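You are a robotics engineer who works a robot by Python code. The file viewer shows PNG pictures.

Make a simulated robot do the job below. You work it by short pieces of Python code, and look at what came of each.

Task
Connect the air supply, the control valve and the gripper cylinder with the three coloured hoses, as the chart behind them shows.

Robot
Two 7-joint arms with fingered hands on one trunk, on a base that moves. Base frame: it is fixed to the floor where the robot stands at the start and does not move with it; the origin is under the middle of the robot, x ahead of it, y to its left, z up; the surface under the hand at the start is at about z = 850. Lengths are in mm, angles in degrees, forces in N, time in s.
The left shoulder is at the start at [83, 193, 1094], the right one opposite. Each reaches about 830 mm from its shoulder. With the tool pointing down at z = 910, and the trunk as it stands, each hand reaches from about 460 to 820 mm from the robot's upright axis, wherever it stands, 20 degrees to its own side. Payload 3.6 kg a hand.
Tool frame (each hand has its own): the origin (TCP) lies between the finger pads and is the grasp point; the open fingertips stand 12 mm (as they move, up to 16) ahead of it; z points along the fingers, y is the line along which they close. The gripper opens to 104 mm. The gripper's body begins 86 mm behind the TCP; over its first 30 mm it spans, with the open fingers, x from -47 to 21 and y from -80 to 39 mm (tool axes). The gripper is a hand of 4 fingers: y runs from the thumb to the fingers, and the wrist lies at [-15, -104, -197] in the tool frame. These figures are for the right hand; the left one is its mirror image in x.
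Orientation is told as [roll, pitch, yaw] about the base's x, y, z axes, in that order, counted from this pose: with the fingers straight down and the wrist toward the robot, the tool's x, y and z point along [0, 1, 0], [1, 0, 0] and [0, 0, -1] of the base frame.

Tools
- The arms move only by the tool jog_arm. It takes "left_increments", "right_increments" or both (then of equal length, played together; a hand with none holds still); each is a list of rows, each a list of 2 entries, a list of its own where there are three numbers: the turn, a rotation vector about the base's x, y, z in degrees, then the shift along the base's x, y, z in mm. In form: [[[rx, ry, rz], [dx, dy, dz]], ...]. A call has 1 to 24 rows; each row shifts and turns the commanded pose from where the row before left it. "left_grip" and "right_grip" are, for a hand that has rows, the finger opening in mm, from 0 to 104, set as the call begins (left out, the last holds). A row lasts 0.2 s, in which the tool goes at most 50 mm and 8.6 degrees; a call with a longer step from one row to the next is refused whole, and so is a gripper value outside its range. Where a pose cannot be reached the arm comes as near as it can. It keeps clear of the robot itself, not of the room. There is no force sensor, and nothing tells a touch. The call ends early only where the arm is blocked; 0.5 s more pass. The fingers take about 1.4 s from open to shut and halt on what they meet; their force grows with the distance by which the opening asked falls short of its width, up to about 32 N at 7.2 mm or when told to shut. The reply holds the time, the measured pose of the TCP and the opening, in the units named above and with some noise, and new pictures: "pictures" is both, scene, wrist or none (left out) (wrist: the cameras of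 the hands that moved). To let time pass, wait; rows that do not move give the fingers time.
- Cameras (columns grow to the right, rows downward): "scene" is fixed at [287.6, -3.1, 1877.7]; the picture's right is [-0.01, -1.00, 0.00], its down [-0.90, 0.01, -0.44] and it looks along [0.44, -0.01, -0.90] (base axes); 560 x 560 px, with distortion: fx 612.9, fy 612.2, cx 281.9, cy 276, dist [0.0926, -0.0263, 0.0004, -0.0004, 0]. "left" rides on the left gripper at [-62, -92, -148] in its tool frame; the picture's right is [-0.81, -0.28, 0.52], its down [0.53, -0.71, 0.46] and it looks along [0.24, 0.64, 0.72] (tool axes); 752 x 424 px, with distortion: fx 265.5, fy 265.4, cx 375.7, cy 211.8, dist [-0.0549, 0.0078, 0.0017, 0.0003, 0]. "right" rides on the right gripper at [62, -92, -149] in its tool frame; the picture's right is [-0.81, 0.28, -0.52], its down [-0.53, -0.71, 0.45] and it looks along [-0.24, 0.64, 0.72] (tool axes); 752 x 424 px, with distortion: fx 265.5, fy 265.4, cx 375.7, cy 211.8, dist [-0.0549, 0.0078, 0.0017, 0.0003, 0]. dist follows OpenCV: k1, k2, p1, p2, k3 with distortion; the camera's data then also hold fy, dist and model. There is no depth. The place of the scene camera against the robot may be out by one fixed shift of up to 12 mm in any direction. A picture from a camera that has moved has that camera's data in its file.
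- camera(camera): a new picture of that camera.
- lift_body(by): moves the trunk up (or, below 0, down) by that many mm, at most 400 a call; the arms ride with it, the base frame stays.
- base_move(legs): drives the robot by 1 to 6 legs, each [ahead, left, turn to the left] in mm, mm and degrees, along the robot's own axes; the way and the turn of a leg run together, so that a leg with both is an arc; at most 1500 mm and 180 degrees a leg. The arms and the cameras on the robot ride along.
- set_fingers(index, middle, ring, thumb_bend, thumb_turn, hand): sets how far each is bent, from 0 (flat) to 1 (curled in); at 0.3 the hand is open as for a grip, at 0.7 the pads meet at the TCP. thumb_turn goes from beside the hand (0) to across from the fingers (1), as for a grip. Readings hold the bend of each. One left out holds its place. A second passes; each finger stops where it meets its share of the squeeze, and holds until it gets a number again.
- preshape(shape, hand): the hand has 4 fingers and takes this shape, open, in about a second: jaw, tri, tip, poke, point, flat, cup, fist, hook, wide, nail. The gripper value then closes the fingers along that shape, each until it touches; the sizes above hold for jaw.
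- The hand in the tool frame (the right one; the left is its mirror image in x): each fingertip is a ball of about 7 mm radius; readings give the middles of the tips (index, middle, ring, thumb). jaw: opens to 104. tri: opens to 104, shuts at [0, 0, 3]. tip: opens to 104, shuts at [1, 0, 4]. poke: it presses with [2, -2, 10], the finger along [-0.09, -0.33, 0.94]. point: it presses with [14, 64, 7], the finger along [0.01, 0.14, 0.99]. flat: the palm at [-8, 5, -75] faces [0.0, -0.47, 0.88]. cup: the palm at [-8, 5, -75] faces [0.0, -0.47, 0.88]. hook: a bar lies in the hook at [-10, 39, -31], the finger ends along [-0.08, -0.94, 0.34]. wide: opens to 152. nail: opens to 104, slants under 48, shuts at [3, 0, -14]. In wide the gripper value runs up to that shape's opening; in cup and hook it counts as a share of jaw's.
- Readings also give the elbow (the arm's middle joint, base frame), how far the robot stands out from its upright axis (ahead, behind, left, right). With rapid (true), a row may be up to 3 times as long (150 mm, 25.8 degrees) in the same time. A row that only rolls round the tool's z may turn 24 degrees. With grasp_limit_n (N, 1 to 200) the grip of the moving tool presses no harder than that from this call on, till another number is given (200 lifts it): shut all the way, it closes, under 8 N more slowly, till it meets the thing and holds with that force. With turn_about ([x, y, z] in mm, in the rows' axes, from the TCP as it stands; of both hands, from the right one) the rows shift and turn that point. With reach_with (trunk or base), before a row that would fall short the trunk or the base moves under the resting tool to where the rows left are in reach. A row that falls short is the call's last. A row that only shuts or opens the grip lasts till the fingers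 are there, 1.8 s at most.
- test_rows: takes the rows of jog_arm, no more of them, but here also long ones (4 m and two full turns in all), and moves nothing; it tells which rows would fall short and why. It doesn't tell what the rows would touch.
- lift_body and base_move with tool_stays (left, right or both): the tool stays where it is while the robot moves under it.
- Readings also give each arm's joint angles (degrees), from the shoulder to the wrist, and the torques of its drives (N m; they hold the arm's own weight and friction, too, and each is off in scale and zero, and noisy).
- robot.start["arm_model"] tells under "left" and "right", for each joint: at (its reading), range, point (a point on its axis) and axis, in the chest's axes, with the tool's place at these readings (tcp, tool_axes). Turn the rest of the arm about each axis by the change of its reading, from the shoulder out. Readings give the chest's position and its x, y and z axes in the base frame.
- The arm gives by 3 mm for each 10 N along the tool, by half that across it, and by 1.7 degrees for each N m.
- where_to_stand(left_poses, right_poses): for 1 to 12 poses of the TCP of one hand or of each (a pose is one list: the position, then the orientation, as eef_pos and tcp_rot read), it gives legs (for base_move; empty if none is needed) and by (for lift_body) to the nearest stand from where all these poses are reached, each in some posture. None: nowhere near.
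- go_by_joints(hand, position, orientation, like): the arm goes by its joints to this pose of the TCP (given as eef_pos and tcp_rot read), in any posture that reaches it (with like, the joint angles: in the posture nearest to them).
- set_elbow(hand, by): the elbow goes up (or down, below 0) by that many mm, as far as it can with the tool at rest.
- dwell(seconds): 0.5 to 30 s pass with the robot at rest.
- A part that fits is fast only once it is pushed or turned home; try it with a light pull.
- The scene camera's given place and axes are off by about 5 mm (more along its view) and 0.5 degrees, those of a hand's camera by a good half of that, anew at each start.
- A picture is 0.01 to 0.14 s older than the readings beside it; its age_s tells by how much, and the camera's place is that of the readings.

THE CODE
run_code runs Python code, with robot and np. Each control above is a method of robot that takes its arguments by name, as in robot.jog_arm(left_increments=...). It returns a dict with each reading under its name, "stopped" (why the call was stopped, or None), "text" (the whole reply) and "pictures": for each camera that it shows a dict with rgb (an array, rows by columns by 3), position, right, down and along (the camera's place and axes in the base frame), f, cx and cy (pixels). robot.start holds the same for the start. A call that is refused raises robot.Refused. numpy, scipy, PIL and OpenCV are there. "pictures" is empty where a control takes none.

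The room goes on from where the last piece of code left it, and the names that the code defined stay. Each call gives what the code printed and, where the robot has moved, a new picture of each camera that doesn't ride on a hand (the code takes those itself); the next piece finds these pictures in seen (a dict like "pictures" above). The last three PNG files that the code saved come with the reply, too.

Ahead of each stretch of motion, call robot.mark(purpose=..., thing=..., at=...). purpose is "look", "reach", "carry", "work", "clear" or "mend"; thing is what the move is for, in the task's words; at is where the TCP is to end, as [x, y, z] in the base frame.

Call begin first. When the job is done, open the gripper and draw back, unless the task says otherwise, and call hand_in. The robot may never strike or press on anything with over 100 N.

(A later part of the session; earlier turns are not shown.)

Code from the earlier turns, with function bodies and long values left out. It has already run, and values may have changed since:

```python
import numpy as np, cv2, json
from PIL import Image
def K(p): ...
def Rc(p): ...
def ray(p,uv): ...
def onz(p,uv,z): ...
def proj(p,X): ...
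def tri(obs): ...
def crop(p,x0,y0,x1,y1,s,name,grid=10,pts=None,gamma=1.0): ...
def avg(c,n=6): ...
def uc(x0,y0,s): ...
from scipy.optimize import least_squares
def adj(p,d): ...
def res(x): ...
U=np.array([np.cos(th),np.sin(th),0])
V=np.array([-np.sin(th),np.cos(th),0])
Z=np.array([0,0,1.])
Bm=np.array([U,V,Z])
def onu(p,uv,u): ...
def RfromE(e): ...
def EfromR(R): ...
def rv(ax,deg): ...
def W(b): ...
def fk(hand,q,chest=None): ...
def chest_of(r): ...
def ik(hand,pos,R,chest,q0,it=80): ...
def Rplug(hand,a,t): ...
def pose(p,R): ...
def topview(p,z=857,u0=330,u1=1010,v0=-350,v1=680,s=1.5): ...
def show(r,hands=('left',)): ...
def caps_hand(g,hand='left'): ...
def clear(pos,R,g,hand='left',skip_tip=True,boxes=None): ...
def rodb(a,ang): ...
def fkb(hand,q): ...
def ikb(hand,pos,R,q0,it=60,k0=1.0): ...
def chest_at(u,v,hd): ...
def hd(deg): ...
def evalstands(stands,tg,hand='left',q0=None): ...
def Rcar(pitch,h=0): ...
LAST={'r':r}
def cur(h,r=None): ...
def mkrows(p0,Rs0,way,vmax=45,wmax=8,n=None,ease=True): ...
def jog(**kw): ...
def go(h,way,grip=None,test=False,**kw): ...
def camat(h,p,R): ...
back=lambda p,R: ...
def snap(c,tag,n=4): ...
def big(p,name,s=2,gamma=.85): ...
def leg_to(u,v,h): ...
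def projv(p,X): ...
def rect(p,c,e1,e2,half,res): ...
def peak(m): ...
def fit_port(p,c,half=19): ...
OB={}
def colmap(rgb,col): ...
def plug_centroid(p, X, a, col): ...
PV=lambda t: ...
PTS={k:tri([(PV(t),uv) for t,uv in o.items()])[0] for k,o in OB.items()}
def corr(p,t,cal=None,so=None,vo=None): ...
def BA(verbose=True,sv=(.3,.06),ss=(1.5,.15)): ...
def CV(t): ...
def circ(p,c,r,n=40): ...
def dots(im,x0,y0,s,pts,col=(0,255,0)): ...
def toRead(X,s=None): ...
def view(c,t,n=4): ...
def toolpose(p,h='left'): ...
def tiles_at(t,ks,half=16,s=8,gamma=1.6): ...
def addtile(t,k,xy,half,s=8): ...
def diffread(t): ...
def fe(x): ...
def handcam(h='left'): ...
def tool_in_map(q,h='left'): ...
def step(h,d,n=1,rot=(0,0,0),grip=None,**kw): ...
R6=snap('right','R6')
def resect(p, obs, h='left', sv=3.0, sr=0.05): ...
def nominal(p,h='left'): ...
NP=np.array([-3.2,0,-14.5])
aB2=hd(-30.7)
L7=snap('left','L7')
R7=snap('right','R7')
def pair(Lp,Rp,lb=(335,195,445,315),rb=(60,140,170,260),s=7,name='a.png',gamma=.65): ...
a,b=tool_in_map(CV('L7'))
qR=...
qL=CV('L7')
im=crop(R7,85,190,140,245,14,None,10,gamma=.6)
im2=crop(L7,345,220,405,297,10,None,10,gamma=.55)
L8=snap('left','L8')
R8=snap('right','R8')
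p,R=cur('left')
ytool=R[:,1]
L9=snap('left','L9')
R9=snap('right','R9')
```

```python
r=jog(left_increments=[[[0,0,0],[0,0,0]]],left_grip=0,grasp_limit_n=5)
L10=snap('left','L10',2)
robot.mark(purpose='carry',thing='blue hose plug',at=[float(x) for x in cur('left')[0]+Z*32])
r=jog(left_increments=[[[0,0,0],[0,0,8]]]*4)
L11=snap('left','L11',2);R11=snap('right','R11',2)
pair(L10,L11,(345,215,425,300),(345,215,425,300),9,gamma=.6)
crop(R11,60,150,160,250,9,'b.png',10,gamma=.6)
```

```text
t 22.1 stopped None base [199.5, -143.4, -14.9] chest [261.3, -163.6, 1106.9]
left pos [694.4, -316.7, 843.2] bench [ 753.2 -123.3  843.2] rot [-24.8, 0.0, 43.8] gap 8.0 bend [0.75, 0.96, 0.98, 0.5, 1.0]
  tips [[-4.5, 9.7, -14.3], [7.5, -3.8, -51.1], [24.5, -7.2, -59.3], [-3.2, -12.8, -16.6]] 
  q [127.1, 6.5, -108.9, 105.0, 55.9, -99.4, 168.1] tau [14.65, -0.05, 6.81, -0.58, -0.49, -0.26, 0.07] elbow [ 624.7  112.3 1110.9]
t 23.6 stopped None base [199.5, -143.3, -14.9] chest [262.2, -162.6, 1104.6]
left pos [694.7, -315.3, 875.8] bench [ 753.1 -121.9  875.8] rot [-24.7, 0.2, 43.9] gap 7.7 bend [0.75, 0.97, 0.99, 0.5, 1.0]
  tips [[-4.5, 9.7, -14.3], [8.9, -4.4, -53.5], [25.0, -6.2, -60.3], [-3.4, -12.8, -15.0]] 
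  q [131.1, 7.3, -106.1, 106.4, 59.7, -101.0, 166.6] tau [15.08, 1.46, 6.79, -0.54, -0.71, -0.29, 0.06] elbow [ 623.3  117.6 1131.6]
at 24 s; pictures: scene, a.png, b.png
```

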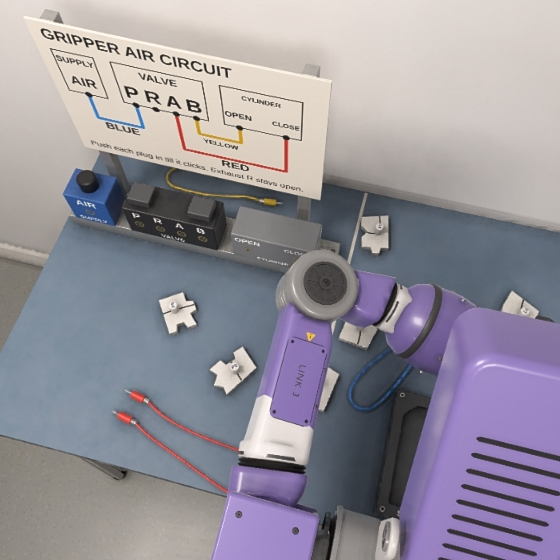

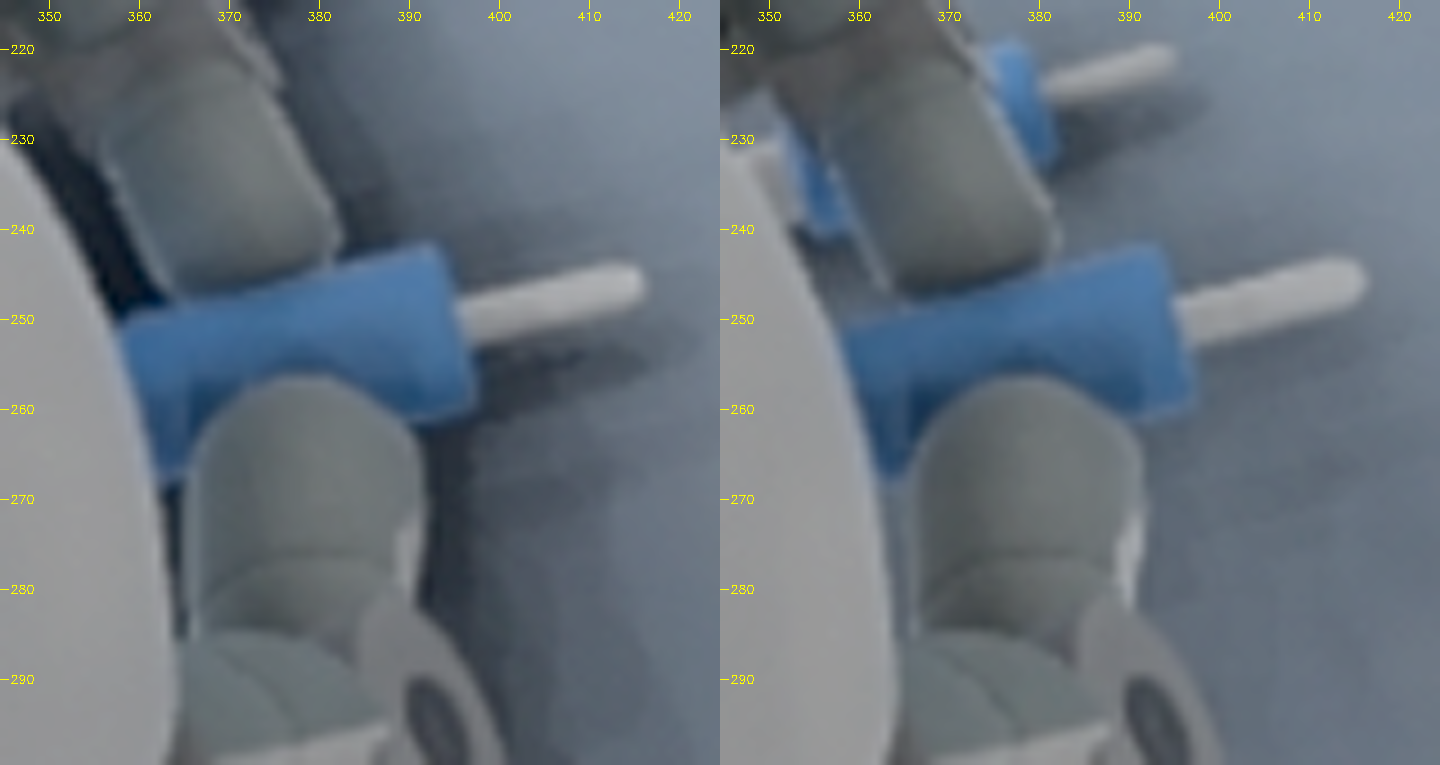

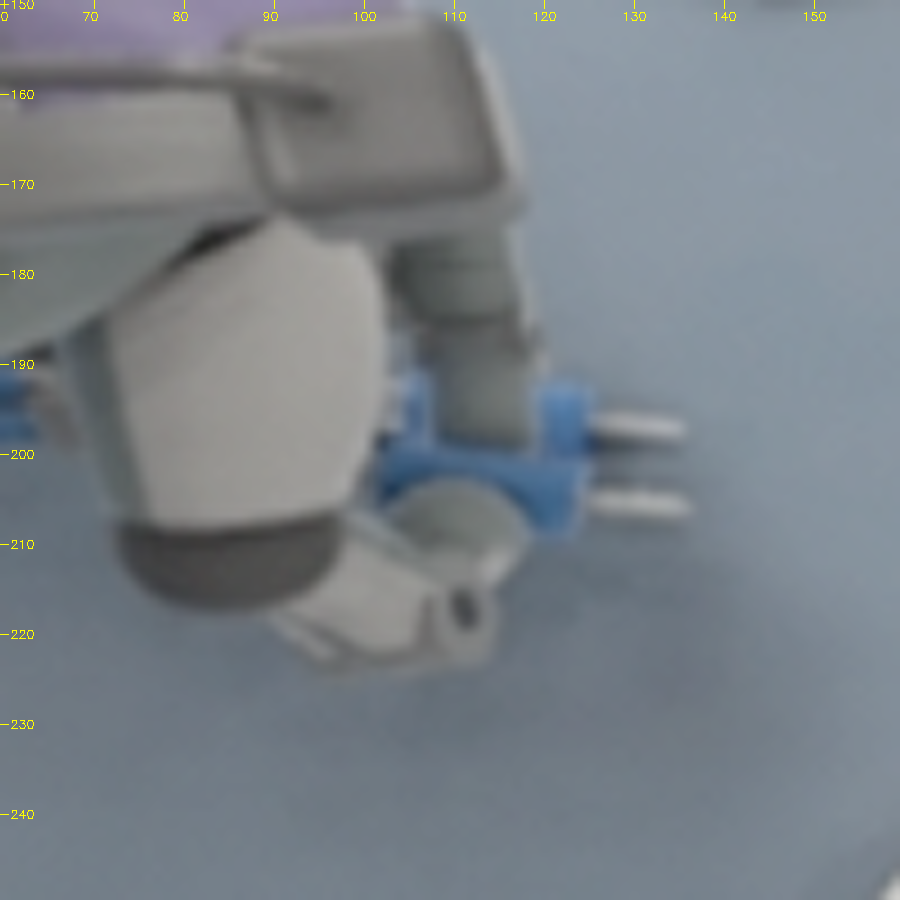

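```python
from scipy.ndimage import map_coordinates
DIM=dict(rb=5.55,lb=24.,rp=1.9,lp=13.)
def outline(p,c,a,D=DIM):
    # c: middle of the body's front face; returns image points and outward normals, with labels
    o=p['position'];d=c-o;n=np.cross(a,d);n/=np.linalg.norm(n);m=np.cross(n,a);m*=-np.sign(m@d)  # m: across, toward the camera
    rho=abs((d-a*(d@a))@m);P_=[];N=[];lab=[]
    def side(r,s0,s1,k,l):
        for sg in(1,-1):
            e=sg*n*np.sqrt(1-(r/rho)**2)+m*r/rho
            for s in np.linspace(s0,s1,k):P_.append(c+a*s+e*r);N.append(sg*n);lab.append(l+('+' if sg>0 else '-'))
    side(D['rb'],-D['lb']+2,-1.5,11,'b');side(D['rp'],2.5,D['lp']-D['rp']-.5,7,'p')
    tc=c+a*(D['lp']-D['rp']);dd=tc-o;dd/=np.linalg.norm(dd);e1=a-dd*(a@dd);e1/=np.linalg.norm(e1)
    for an in np.radians([-60,-40,-20,0,20,40,60]):
        e=e1*np.cos(an)+n*np.sin(an);P_.append(tc+e*D['rp']);N.append(e);lab.append('t')
    sg=1 if d@a>0 else -1
    for an in np.radians([-55,-43,-32,32,43,55]):
        e=sg*m*np.cos(an)+n*np.sin(an);P_.append(c+e*D['rb']);N.append(e1);lab.append('f')
    c2=c-a*D['lb'];sg=-1 if (c2-o)@a>0 else 1
    for an in np.radians([-58,-50,50,58]):
        e=sg*m*np.cos(an)+n*np.sin(an);P_.append(c2+e*D['rb']);N.append(-e1);lab.append('r')
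    P_=np.array(P_);uv=projv(p,P_);nn=projv(p,P_+.1*np.array(N))-uv;nn/=np.linalg.norm(nn,axis=1)[:,None];return uv,nn,np.array(lab)
def edges(p,uv,nn,lab,col,w=2.5):
    f=p['rgb'].astype(np.float32);g=f.mean(2);cm=colmap(p['rgb'],col);s=np.arange(-w,w+.01,.1);out=[];wt=[]
    for x,n,l in zip(uv,nn,lab):
        im=g if l[0] in'pt' else cm;pt=x+s[:,None]*n
        pr=(map_coordinates(im,(pt-.6*n).T[::-1],order=1)-map_coordinates(im,(pt+.6*n).T[::-1],order=1))
        if l[0] in'pt':pr=np.abs(pr)
        i=np.argmax(pr);ww=np.maximum(pr-.6*pr[i],0)*(np.abs(s-s[i])<1.3);out.append(x+n*(s@ww)/max(ww.sum(),1e-9));wt.append(float(pr[i]>6 and 1<i<len(s)-2))
    return np.array(out),np.array(wt)
def dirab(a0,x):
    e1=np.cross(Z,a0);e1/=np.linalg.norm(e1);e2=np.cross(a0,e1);a=a0+e1*np.radians(x[0])+e2*np.radians(x[1]);return a/np.linalg.norm(a)
def fitplug(p,c,a,col,prior,use=None,dims=False,ws=(3.5,2,1.5)):
    D=dict(DIM);x=np.r_[np.zeros(5),[D[k] for k in D]];c0=np.array(c,float);a0=np.array(a,float)
    un=lambda x:(c0+x[:3],dirab(a0,x[3:5]),dict(zip(DIM,x[5:])))
    for w in ws:
        uv,nn,lab=outline(p,*un(x));E,wt=edges(p,uv,nn,lab,col,w)
        if use is not None:wt=wt*use(uv,lab)
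        def f(x):
            c,a,D=un(x);u2,n2,_=outline(p,c,a,D);return np.r_[((u2-E)*nn).sum(1)*wt/.25,prior(c,a),(x[5:]-list(DIM.values()))/(1 if dims else .01)]
        s=least_squares(f,x,loss='cauchy');x=s.x
    c,a,D=un(x);uv,nn,lab=outline(p,c,a,D);e=((uv-E)*nn).sum(1)[wt>0]
    return dict(c=c,a=a,D=D,uv=uv,E=E[wt>0],rms=np.sqrt(np.median(e**2)),n=int(wt.sum()),tip=c+a*D['lp'])
def drawfit(p,F,half=38,s=9,gamma=.65):
    c=np.round(F['uv'].mean(0)).astype(int)-half;c=np.clip(c,0,np.array(p['rgb'].shape[1::-1])-2*half);im=crop(p,c[0],c[1],c[0]+2*half,c[1]+2*half,s,None,10,gamma=gamma)
    dots(im,c[0],c[1],s,F['E'],(255,0,0));return dots(im,c[0],c[1],s,F['uv'])
ZP=PTS['B2'][2];flat=lambda c,a:[(c[2]-ZP)/.02,a[2]/.001]
ims=[]
for t in['L2','L3','L7']:
    F=fitplug(CV(t),PTS['B2']+aB2*12,aB2,'blue',flat,dims=True);print(t,Bm@F['c'],np.degrees(np.arctan2(F['a']@V,F['a']@U)),{k:round(v,2) for k,v in F['D'].items()},F['rms'],F['n']);ims.append(drawfit(CV(t),F,36,7))
Image.fromarray(np.hstack(ims)).save('a.png')
```

```text
L2 [ 762.  -126.   857.5] -30.277734557559576 {'rb': np.float64(5.75), 'lb': np.float64(23.0), 'rp': np.float64(1.7), 'lp': np.float64(13.66)} 0.06445810502654369 53
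L3 [ 762.1 -126.2  857.5] -30.391158246206004 {'rb': np.float64(5.79), 'lb': np.float64(23.28), 'rp': np.float64(1.7), 'lp': np.float64(13.5)} 0.05863616153695564 53
L7 [ 762.  -126.4  857.5] -29.910712264196796 {'rb': np.float64(5.91), 'lb': np.float64(23.56), 'rp': np.float64(1.54), 'lp': np.float64(13.67)} 0.09455944487845011 53
at 24 s; pictures: a.png
```

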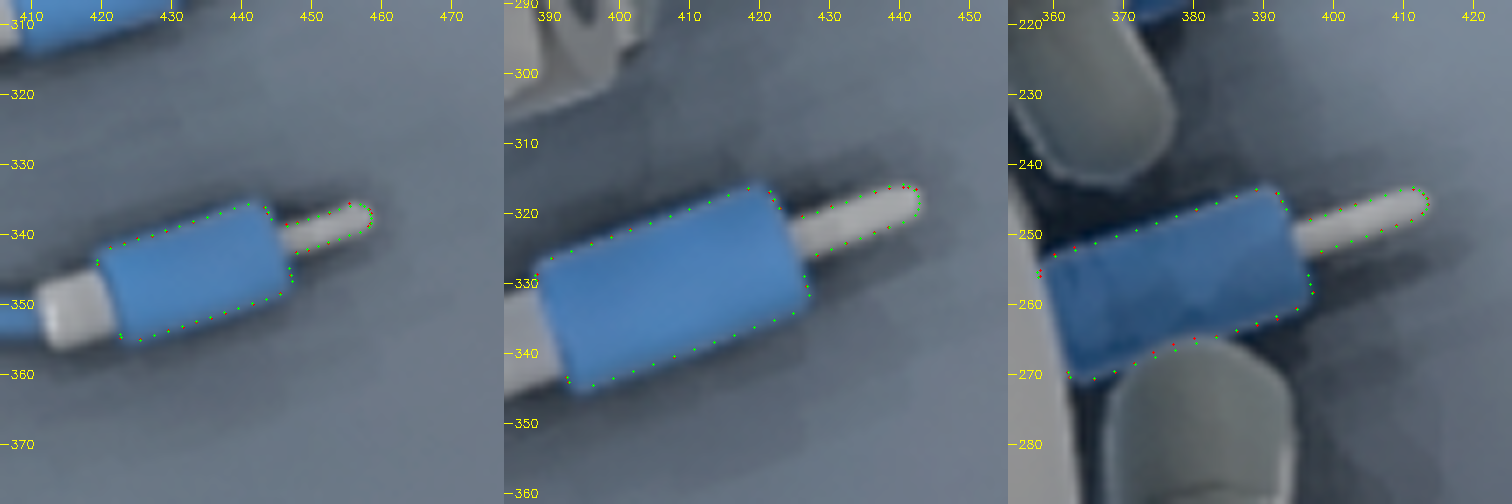

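```python
DIM.update(rb=5.87,lb=23.5,rp=1.6,lp=13.65)
def rays(p,uv):
    n=cv2.undistortPointsIter(np.array(uv,float).reshape(-1,1,2),K(p),np.array(p['dist']),None,None,(3,50,1e-9))[:,0]
    return (np.c_[n,np.ones(len(n))]@Rc(p).T).reshape(np.shape(uv)[:-1]+(3,))
def track(X,nrm,ref,q,rad=8.,search=7):
    # warp the reference picture's patch through its plane into q and match it
    c=projv(q,X);D=np.linalg.norm(X-q['position']);h=int(np.clip(np.ceil(rad*q['f']/D*1.2),5,28));sub=3
    if not(h+search<c[0]<q['rgb'].shape[1]-h-search and h+search<c[1]<q['rgb'].shape[0]-h-search):return None,0
    g=np.arange(-h*sub,h*sub+1)/sub;uv=np.stack(np.meshgrid(c[0]+g,c[1]+g),-1);d=rays(q,uv);Pw=q['position']+d*(((X-q['position'])@nrm)/(d@nrm))[...,None]
    ur=projv(ref,Pw).astype(np.float32);gr=lambda p:p['rgb'].astype(np.float32).mean(2)
    tm=cv2.remap(gr(ref),ur[...,0],ur[...,1],cv2.INTER_CUBIC,borderMode=cv2.BORDER_REPLICATE)
    mask=cv2.dilate((np.linalg.norm(Pw-X,axis=-1)<rad).astype(np.uint8),np.ones((7,7))).astype(np.float32)
    g2=np.arange(-(h+search)*sub,(h+search)*sub+1)/sub;u2=np.stack(np.meshgrid(c[0]+g2,c[1]+g2),-1).astype(np.float32)
    im=cv2.remap(gr(q),u2[...,0],u2[...,1],cv2.INTER_CUBIC,borderMode=cv2.BORDER_REPLICATE)
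    m=np.nan_to_num(cv2.matchTemplate(im,cv2.GaussianBlur(tm,(0,0),.8),cv2.TM_CCOEFF_NORMED,mask=mask),nan=0,posinf=0,neginf=0);i,j,s=peak(m)
    return c+np.array([j,i])/sub-search,float(s)
def knobobs(p,ks,h='left',smin=.8,refs=None):
    q=nominal(p,h);o=[]
    for k in ks:
        dv=lambda t:(lambda d:d/np.linalg.norm(d))(PTS[k]-t['position'])
        cand=[t for t in OB[k] if t[0]!='S' and (refs is None or t in refs)];t=max(cand,key=lambda t:dv(CV(t))@dv(q)-np.linalg.norm(PTS[k]-CV(t)['position'])/3000)
        uv,s=track(PTS[k],Z,CV(t),q)
        if s>smin:o.append((k,uv))
    return o
o=knobobs(L10,['kP2','kP4','kP7']);o.append(('Yf',plug_centroid(nominal(L10),PTS['Yf'],-V,'yellow')[0]));q=resect(L10,o);print([k for k,_ in o],q['err'],q['vo'],q['sd'])
def inhand_use(uv,lab): return ~(((lab=='b-')|(lab=='b+'))&(uv[:,0]<391)&(uv[:,1]>uv[lab=='p+',1].mean()+6))&(lab!='r')&(uv[:,0]>363)
F=fitplug(q,PTS['B2']+aB2*12-V*1.5,hd(-34),'blue',flat,use=inhand_use);a,b=tool_in_map(q)
H=dict(c=b.T@(F['c']-a),a=b.T@F['a']);print(F['rms'],F['n'],H,'tip',H['c']+H['a']*DIM['lp']);print(np.round(H['a'],3).tolist())
H0=dict(H);im1=drawfit(q,F,36,8)
hc=handcam();F2=fitplug(dict(hc,rgb=L11['rgb']),H['c'],H['a'],'blue',lambda c,a:np.r_[(c-H['c'])/3,(a-H['a'])/.1],use=inhand_use);print('free fit in hand',F2['c'],np.round(F2['a'],3).tolist(),F2['rms'])
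Image.fromarray(np.hstack([im1,drawfit(dict(hc,rgb=L11['rgb']),F2,36,8)])).save('a.png')
```

```text
['kP2', 'kP4', 'kP7', 'Yf'] [[-0.1  0.2]
 [-0.  -0.1]
 [-0.   0. ]
 [ 0.3 -0.1]] [-0.8 -0.1  0.3 -0.  -0.  -0. ] [0.2 0.2 0.3]
0.04686224403732272 11 {'c': array([-15.1,   2.1,  -8.3]), 'a': array([-0.9, -0.1,  0.4])} tip [-27.4   0.5  -2.6]
[-0.902, -0.113, 0.416]
free fit in hand [-15.2   2.   -8.6] [-0.925, -0.116, 0.363] 0.0752542724431229
at 24 s; pictures: a.png
```

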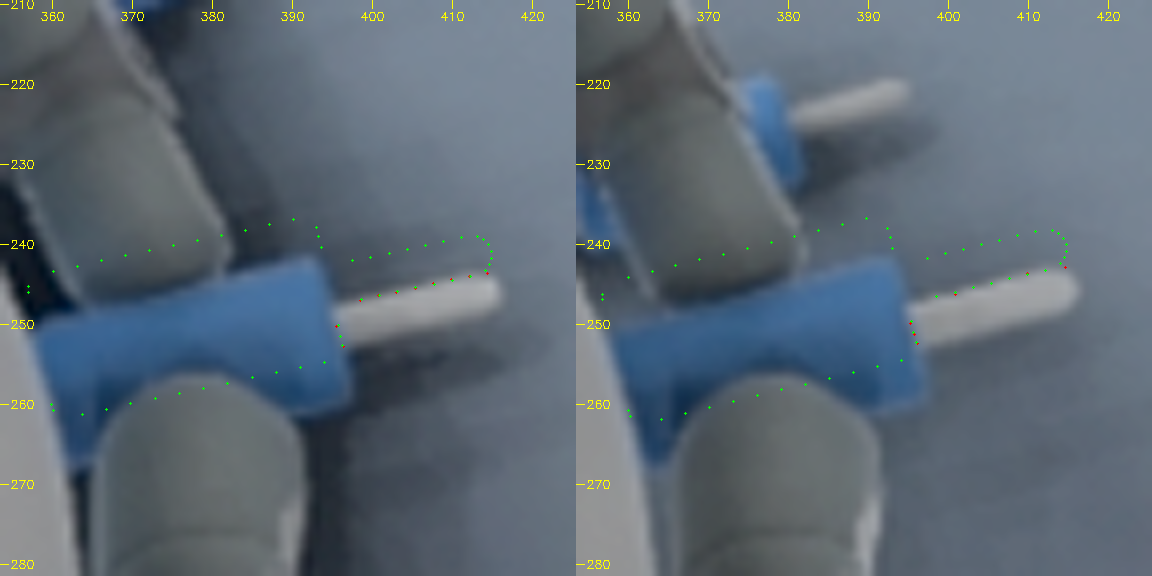

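```python
def init2(q,front,tip,z=None):
    z=ZP if z is None else z;c=onz(q,front,z);t=onz(q,tip,z);return c,(t-c)/np.linalg.norm(t-c)
F=fitplug(q,*init2(q,(395.3,250.6),(416,245.6)),'blue',flat,use=inhand_use,ws=(2.5,2,1.5));a,b=tool_in_map(q)
H=dict(c=b.T@(F['c']-a),a=b.T@F['a']);print(F['rms'],F['n'],H['c'],'tip',H['c']+H['a']*DIM['lp'],'mid',H['c']-H['a']*12);print(np.round(H['a'],3).tolist())
H0=dict(H);im1=drawfit(q,F,36,8)
def fithand(p,H,col,sc=3,sa=.1,ws=(2.5,2,1.5)):
    hc=dict(handcam(),rgb=p['rgb']);F=fitplug(hc,H['c'],H['a'],col,lambda c,a:np.r_[(c-H['c'])/sc,(a-H['a'])/sa],use=inhand_use,ws=ws)
    print('in hand: front',F['c'],'tip',F['tip'],'axis',np.round(F['a'],3).tolist(),'rms %.2f n %d'%(F['rms'],F['n']),'tip px',projv(hc,F['tip']));return F,drawfit(hc,F,36,8)
F2,im2=fithand(L11,H,'blue');F2,im2=fithand(L11,H,'blue',.5,.02)
Image.fromarray(np.hstack([im1,im2])).save('a.png')
```

```text
0.12019639914249833 39 [-14.4  -1.9  -8.6] tip [-26.8  -2.9  -2.9] mid [ -3.5  -1.1 -13.6]
[-0.906, -0.071, 0.418]
in hand: front [-14.5  -1.9  -8.5] tip [-27.1  -3.   -3.2] axis [-0.917, -0.078, 0.391] rms 0.15 n 39 tip px [416.  245.1]
in hand: front [-14.5  -2.   -8.6] tip [-27.   -3.   -3.1] axis [-0.913, -0.072, 0.401] rms 0.14 n 39 tip px [415.9 245.2]
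at 24 s; pictures: a.png
```

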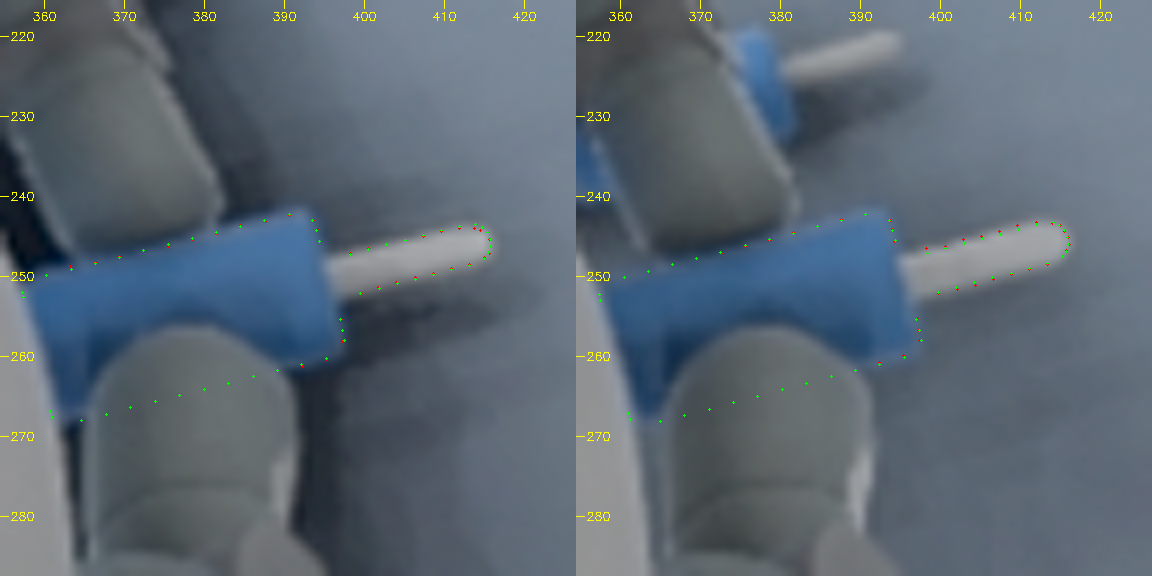

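```python
robot.mark(purpose='carry',thing='blue hose plug',at=[float(x) for x in W([745,-115,935])])
r=jog(left_increments=[[[0,0,0],list(Z*15-U*2+V*2)]]*4,left_grip=0,grasp_limit_n=15)
L12=snap('left','L12',2);R12=snap('right','R12',2)
F2,im2=fithand(L12,H,'blue',.7,.05);Image.fromarray(im2).save('a.png');big(R12,'b.png')
```

```text
t 24.7 stopped None base [199.5, -143.4, -14.9] chest [262.0, -163.4, 1103.9]
left pos [689.7, -305.6, 935.6] bench [ 745.7 -113.8  935.6] rot [-24.7, 0.1, 43.7] gap 6.1 bend [0.75, 1.0, 1.0, 0.5, 1.0]
  tips [[-3.8, 9.0, -12.9], [8.4, -4.0, -58.3], [24.9, -3.5, -64.9], [-2.9, -12.3, -15.1]] 
  q [137.0, 10.0, -100.4, 109.8, 66.0, -104.9, 163.8] tau [15.01, 1.49, 7.07, -1.54, -0.68, -0.29, 0.03] elbow [ 615.9  133.  1164. ]
in hand: front [-14.5  -2.   -8.7] tip [-27.1  -2.5  -3.4] axis [-0.921, -0.043, 0.387] rms 0.15 n 37 tip px [415.6 244.5]
at 25 s; pictures: scene, a.png, b.png
```

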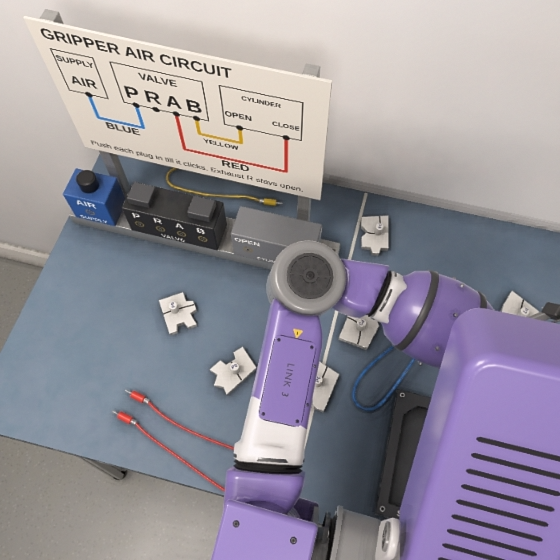

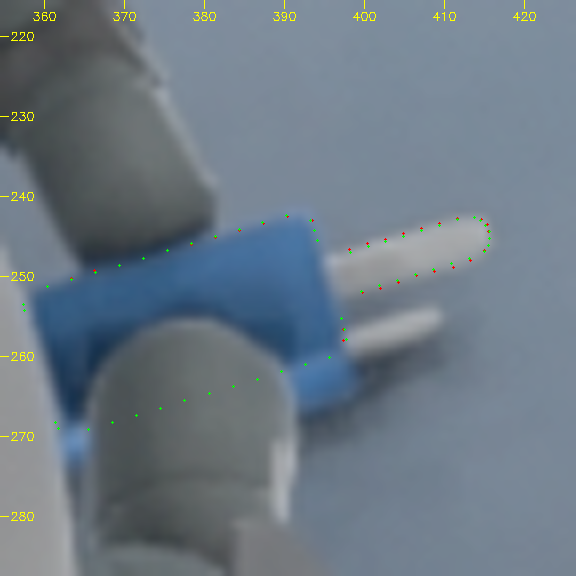

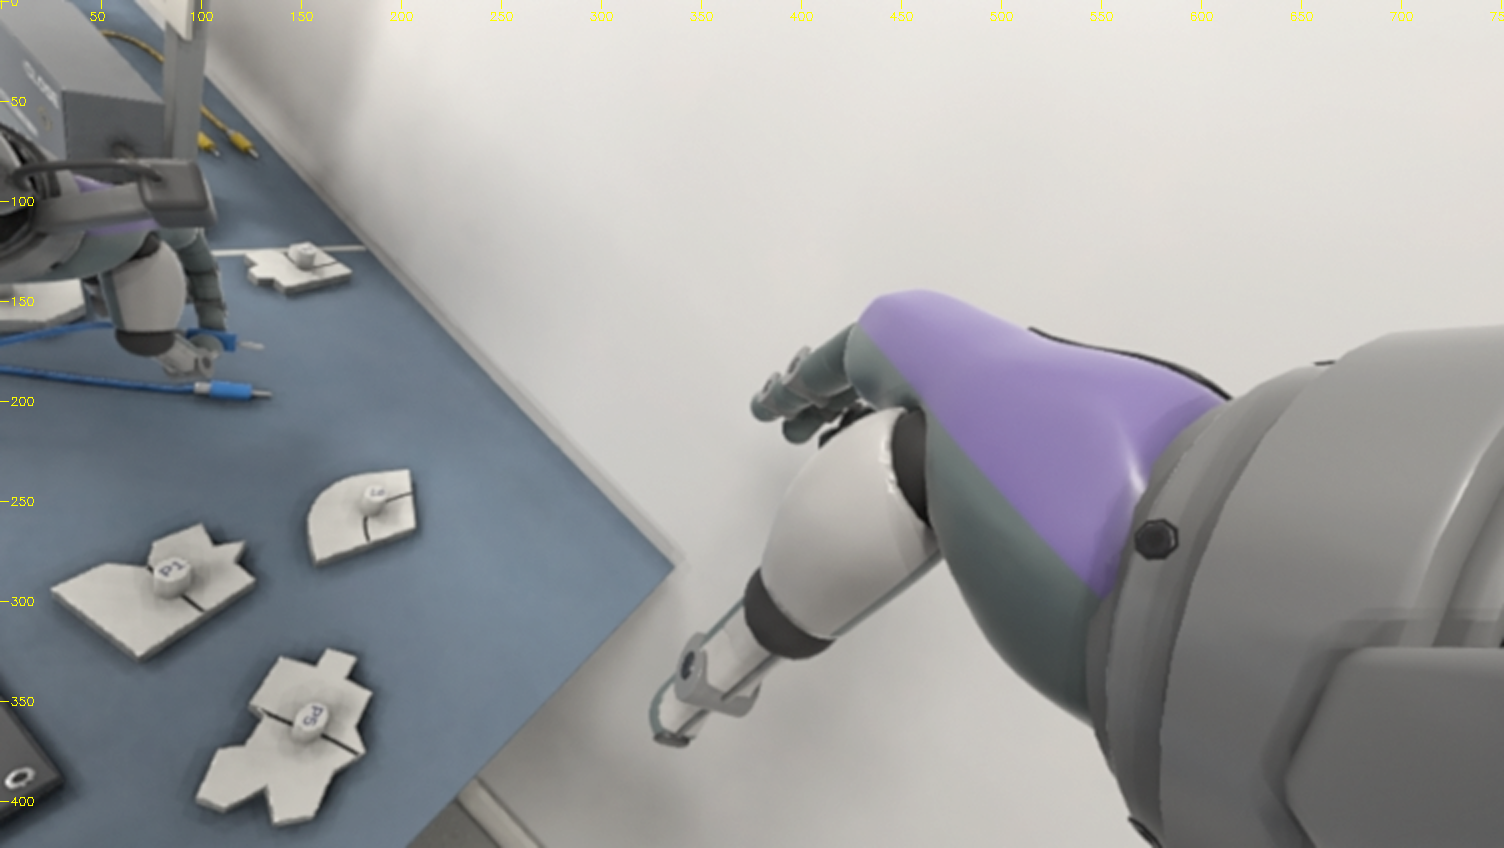

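```python
def tcp_for(b,R,pt=NP): return W(b)-R@pt
def wp(b,pitch,h): R=Rcar(pitch,h);return (tcp_for(b,R),R)
way=[wp([730,-85,1080],15,-32),wp([712,-50,1250],42,-35),wp([705,-30,1405],68,-38)]
go('left',way,test=True,vmax=40)
way2=way+[wp([700,170,1405],68,-30)]
go('left',way2,test=True,vmax=40)
```

```text
13 left hand would fall short: row 7, 8, 9, 10, 11, 12, 13 (row 7: the arm would meet the robot's body; short by 7.0 mm and 1.0 degrees; the last pose is in reach with the trunk moved by -100.0 mm; with reach_with the robot looks for a place from which the rows are in reach)
left fingertips at the last pose, as now bent (base frame): [[679.0, -210.0, 1406.0], [643.0, -181.0, 1392.0], [638.0, -177.0, 1374.0], [661.0, -221.0, 1405.0]]
18 left hand would fall short: row 7, 8, 9, 10, 11, 12, 13 (row 7: the arm would meet the robot's body; short by 9.0 mm and 1.0 degrees; another posture of the arm reaches the last pose; with reach_with the robot looks for a place from which the rows are in reach)
left fingertips at the last pose, as now bent (base frame): [[726.0, -14.0, 1405.0], [687.0, 9.0, 1391.0], [681.0, 13.0, 1374.0], [710.0, -27.0, 1404.0]]
at 25 s; pictures: scene
```

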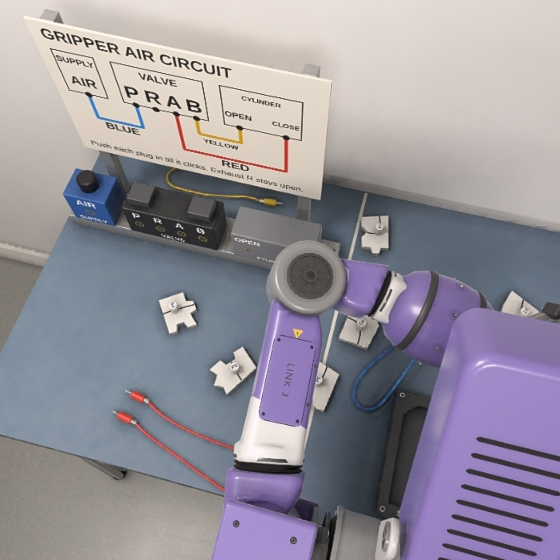

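```python
def tst(way,h='left',**kw):
    rows=mkrows(*cur(h),way,**kw);t=robot.test_rows(**{h+'_increments':rows})['text'];return len(rows),t.split('\n')[0][:230]
for u,v,hh,pt in[(790,-30,-35,60),(790,-30,-60,60),(770,-30,-60,55),(770,-20,-80,60),(750,-20,-80,60),(800,0,-50,70)]:
    way=[wp([760,-85,1080],15,-40),wp([u,v-20,1250],pt*.65,hh),wp([u,v,1400],pt,hh),wp([730,70,1400],pt,hh),wp([700,170,1400],pt,hh)]
    print(u,v,hh,pt,tst(way,vmax=45))
```

```text
790 -30 -35 60 (17, 'every row is in reach')
790 -30 -60 60 (17, 'every row is in reach')
770 -30 -60 55 (17, 'every row is in reach')
770 -20 -80 60 (18, 'every row is in reach')
750 -20 -80 60 (18, 'every row is in reach')
800 0 -50 70 (17, 'every row is in reach')
at 25 s; pictures: scene
```

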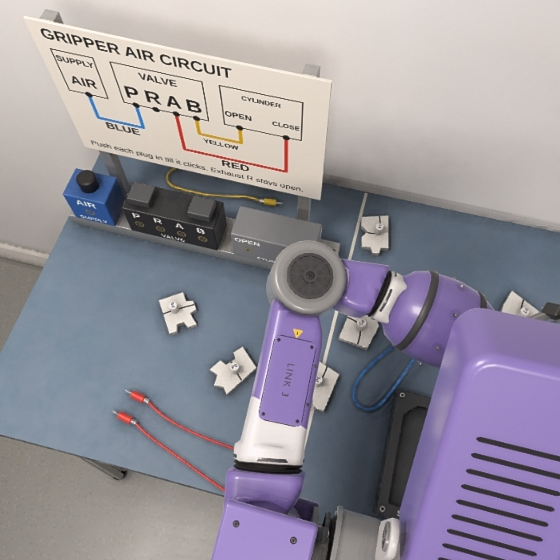

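```python
way=[wp([762,-90,1080],15,-35),wp([785,-62,1250],39,-38),wp([785,-45,1400],60,-40)]
robot.mark(purpose='carry',thing='blue hose',at=[float(x) for x in way[-1][0]])
r=go('left',way,vmax=40)
L13=snap('left','L13',1);R13=snap('right','R13',1);big(L13,'a.png');big(R13,'b.png')
```

```text
t 27.8 stopped None base [199.5, -143.3, -14.9] chest [260.5, -163.6, 1105.8]
left pos [752.0, -261.3, 1394.7] bench [ 794.2  -54.7 1394.7] rot [-85.0, 0.3, 34.8] gap 5.7 bend [0.75, 1.0, 1.0, 0.5, 1.0]
  tips [[-4.4, 8.6, -13.6], [8.4, -2.9, -58.0], [24.9, -3.5, -64.9], [-2.9, -12.3, -15.1]] 
  q [150.3, 29.0, -61.9, 103.6, 42.6, -90.8, 146.9] tau [13.09, 0.28, 5.74, -2.26, -1.1, 0.7, 0.08] elbow [ 560.1  234.8 1238.1]
at 29 s; pictures: scene, a.png, b.png
```

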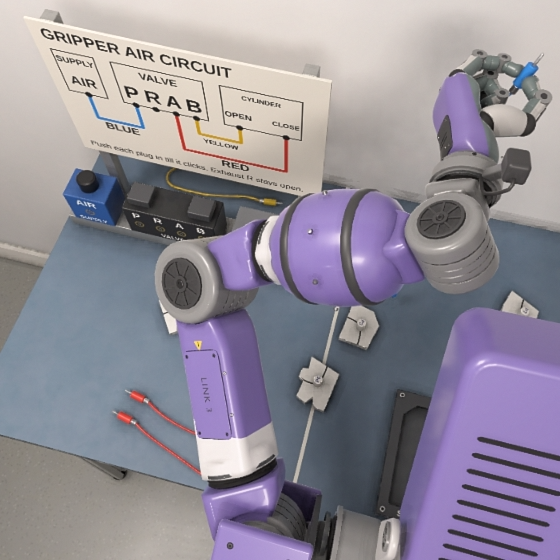

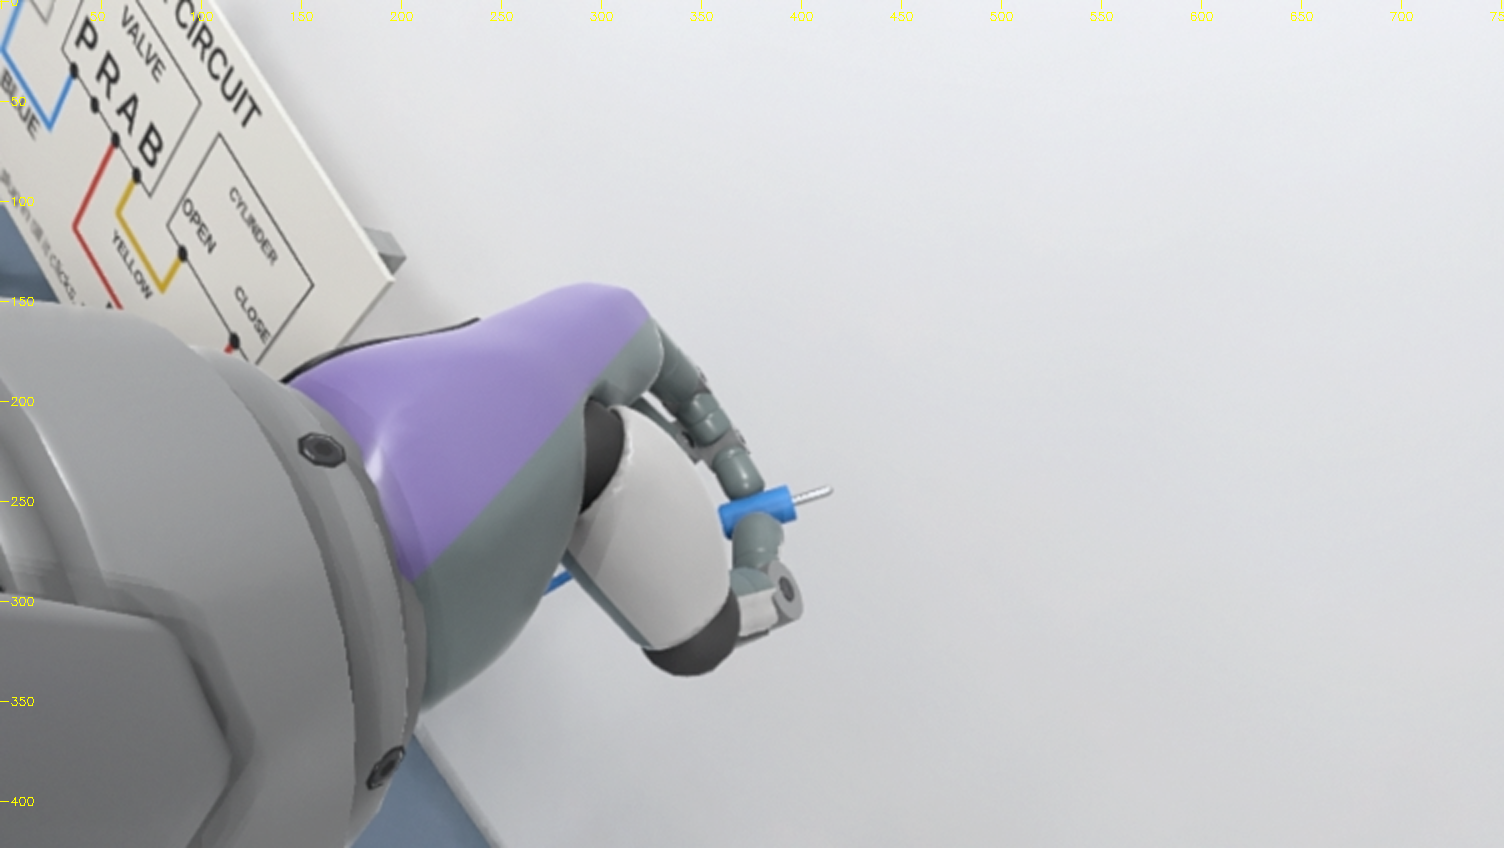

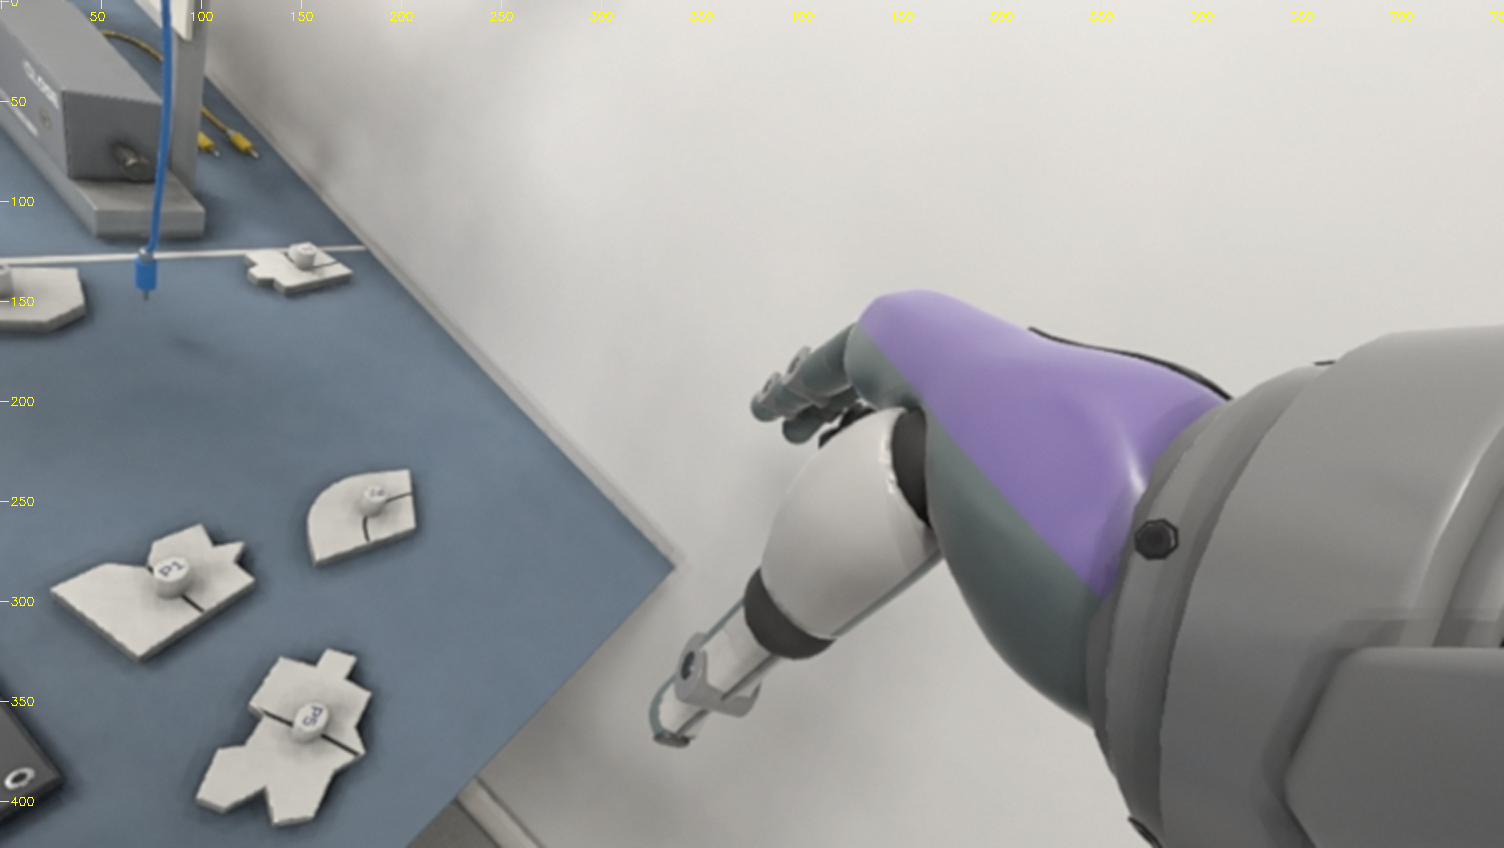

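```python
qR=dict(CV('R2'),rgb=R13['rgb'])
def onv(p,uv,v):
    o,d=ray(p,uv);return o+d*(v-o@V)/(d@V)
for v in(-20,-30,-40):print(Bm@onv(qR,(73,149.5),v))
print(Bm@onz(qR,(90,172),851.5))
F2,im2=fithand(L13,H,'blue',.7,.05)
pre=wp([700,560,945],0,4)
way=[wp([745,40,1415],60,-40),wp([718,165,1415],60,-40),wp([718,205,1365],57,-38),wp([718,335,1225],40,-28),wp([712,470,1065],18,-12),pre]
print(tst(way[:3],vmax=25),tst(way,vmax=45))
```

```text
[750.7 -20.  898.4]
[746.5 -30.  907.6]
[742.4 -40.  916.8]
[770.1 -22.8 851.5]
in hand: front [-14.3  -1.9  -8.3] tip [-26.8  -2.2  -2.8] axis [-0.916, -0.022, 0.4] rms 0.12 n 36 tip px [415.4 244.6]
(13, 'every row is in reach') (20, 'every row is in reach')
at 31 s; pictures: scene
```

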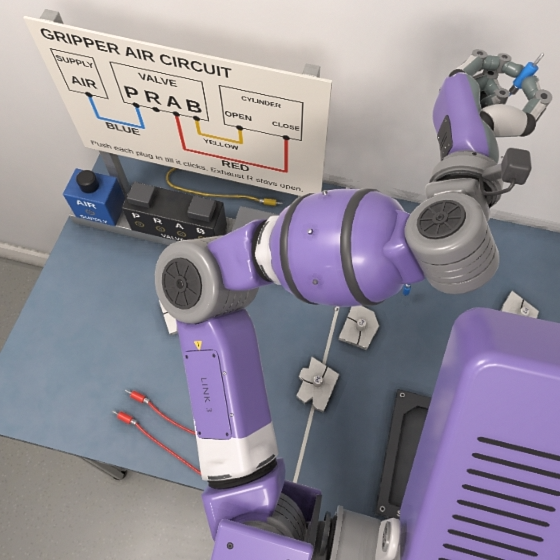

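```python
way1=[wp([752,40,1405],60,-40),wp([724,160,1400],60,-40),wp([724,180,1372],59,-39)]
robot.mark(purpose='carry',thing='blue hose',at=[float(x) for x in pre[0]])
r=go('left',way1,vmax=22)
way2=[wp([724,215,1335],55,-37),wp([724,335,1210],40,-28),wp([716,470,1055],18,-12),pre]
r=go('left',way2,vmax=35)
L14=view('left','L14');big(L14,'a.png');R14=snap('right','R14',1)
```

```text
t 34.3 stopped None base [199.5, -143.4, -14.9] chest [262.3, -164.8, 1102.3]
left pos [755.0, -27.8, 1367.8] bench [ 735.8  171.4 1367.8] rot [-84.0, -0.1, 36.0] gap 5.7 bend [0.75, 1.0, 1.0, 0.5, 1.0]
  tips [[-4.4, 8.6, -13.6], [8.4, -2.9, -58.0], [24.9, -3.5, -64.9], [-2.9, -12.3, -15.1]] 
  q [142.0, 68.1, -48.0, 116.9, 62.9, -79.1, 128.5] tau [8.75, -2.63, 5.03, -2.45, -0.74, 0.88, 0.02] elbow [ 434.9  385.4 1155.3]
t 38.7 stopped None base [199.5, -143.4, -14.9] chest [262.0, -164.9, 1104.3]
left pos [825.4, 357.0, 930.7] bench [702.7 561.2 930.7] rot [-25.0, -0.2, 78.5] gap 6.0 bend [0.75, 1.0, 1.0, 0.5, 1.0]
  tips [[-4.4, 8.6, -13.6], [8.4, -2.9, -58.0], [24.9, -3.5, -64.9], [-3.8, -12.0, -15.0]] 
  q [105.6, 92.9, -72.1, 92.2, 50.3, -72.7, 107.7] tau [7.15, 5.23, 8.07, 0.33, -0.79, 0.33, 0.14] elbow [ 326.3  418.5 1096.8]
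at 39 s; pictures: scene, a.png
```

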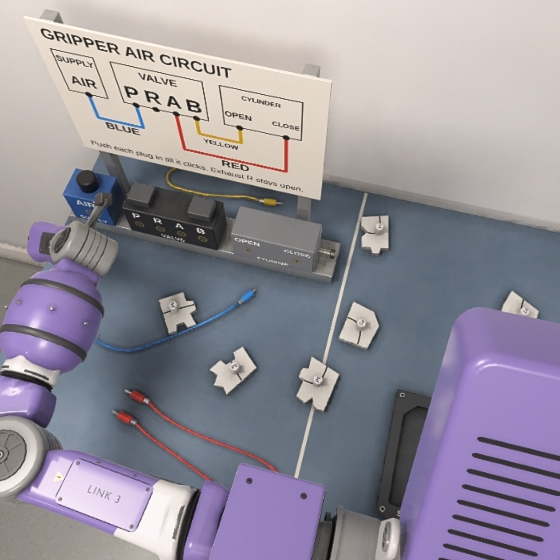

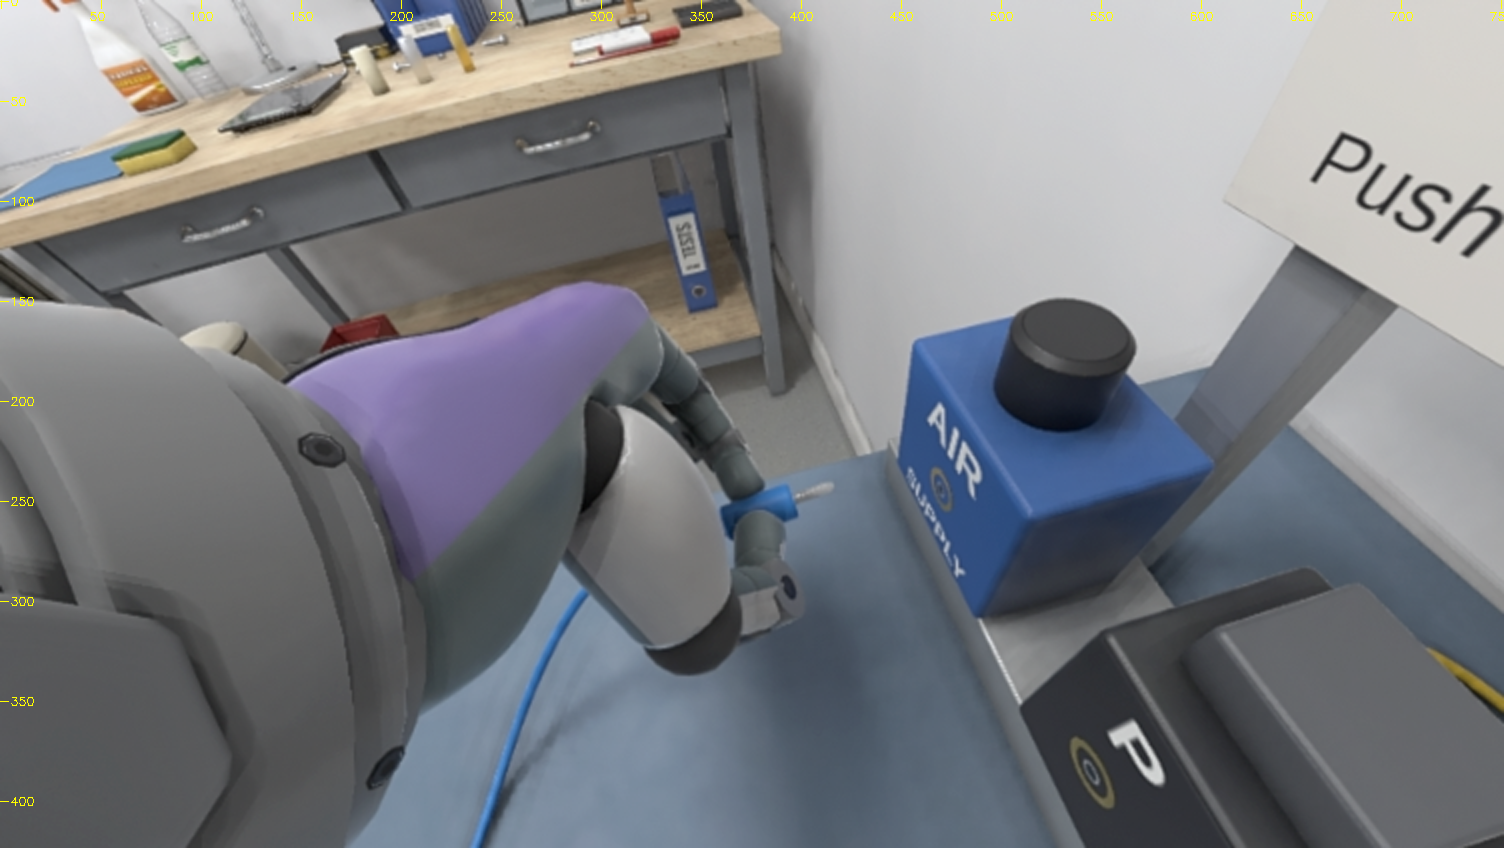

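```python
q=nominal(L14);ims=[]
for k in['AIR','P']:
    uv,s,X=fit_port(q,PTS[k]);print(k,uv,s,Bm@X,projv(q,PTS[k]));im,g=rect(q,X,-V,-Z,14,.05);ims.append(np.clip(im*1.5,0,255).astype(np.uint8))
Image.fromarray(np.hstack(ims)).save('a.png')
F2,im2=fithand(L14,H,'blue',.7,.05);Image.fromarray(np.hstack([im2,crop(L14,435,210,507,282,8,None,10,gamma=.7)])).save('b.png')
```

```text
AIR [470.3 244.1] 0.76734 [771.6 564.8 915.6] [470.2 245.8]
P [545.3 385.5] 0.86527514 [771.1 470.7 916.8] [545.1 389. ]
in hand: front [-15.3  -1.6  -8.6] tip [-28.3  -1.9  -4.4] axis [-0.951, -0.022, 0.307] rms 0.14 n 32 tip px [416.2 242.1]
at 39 s; pictures: a.png, b.png
```

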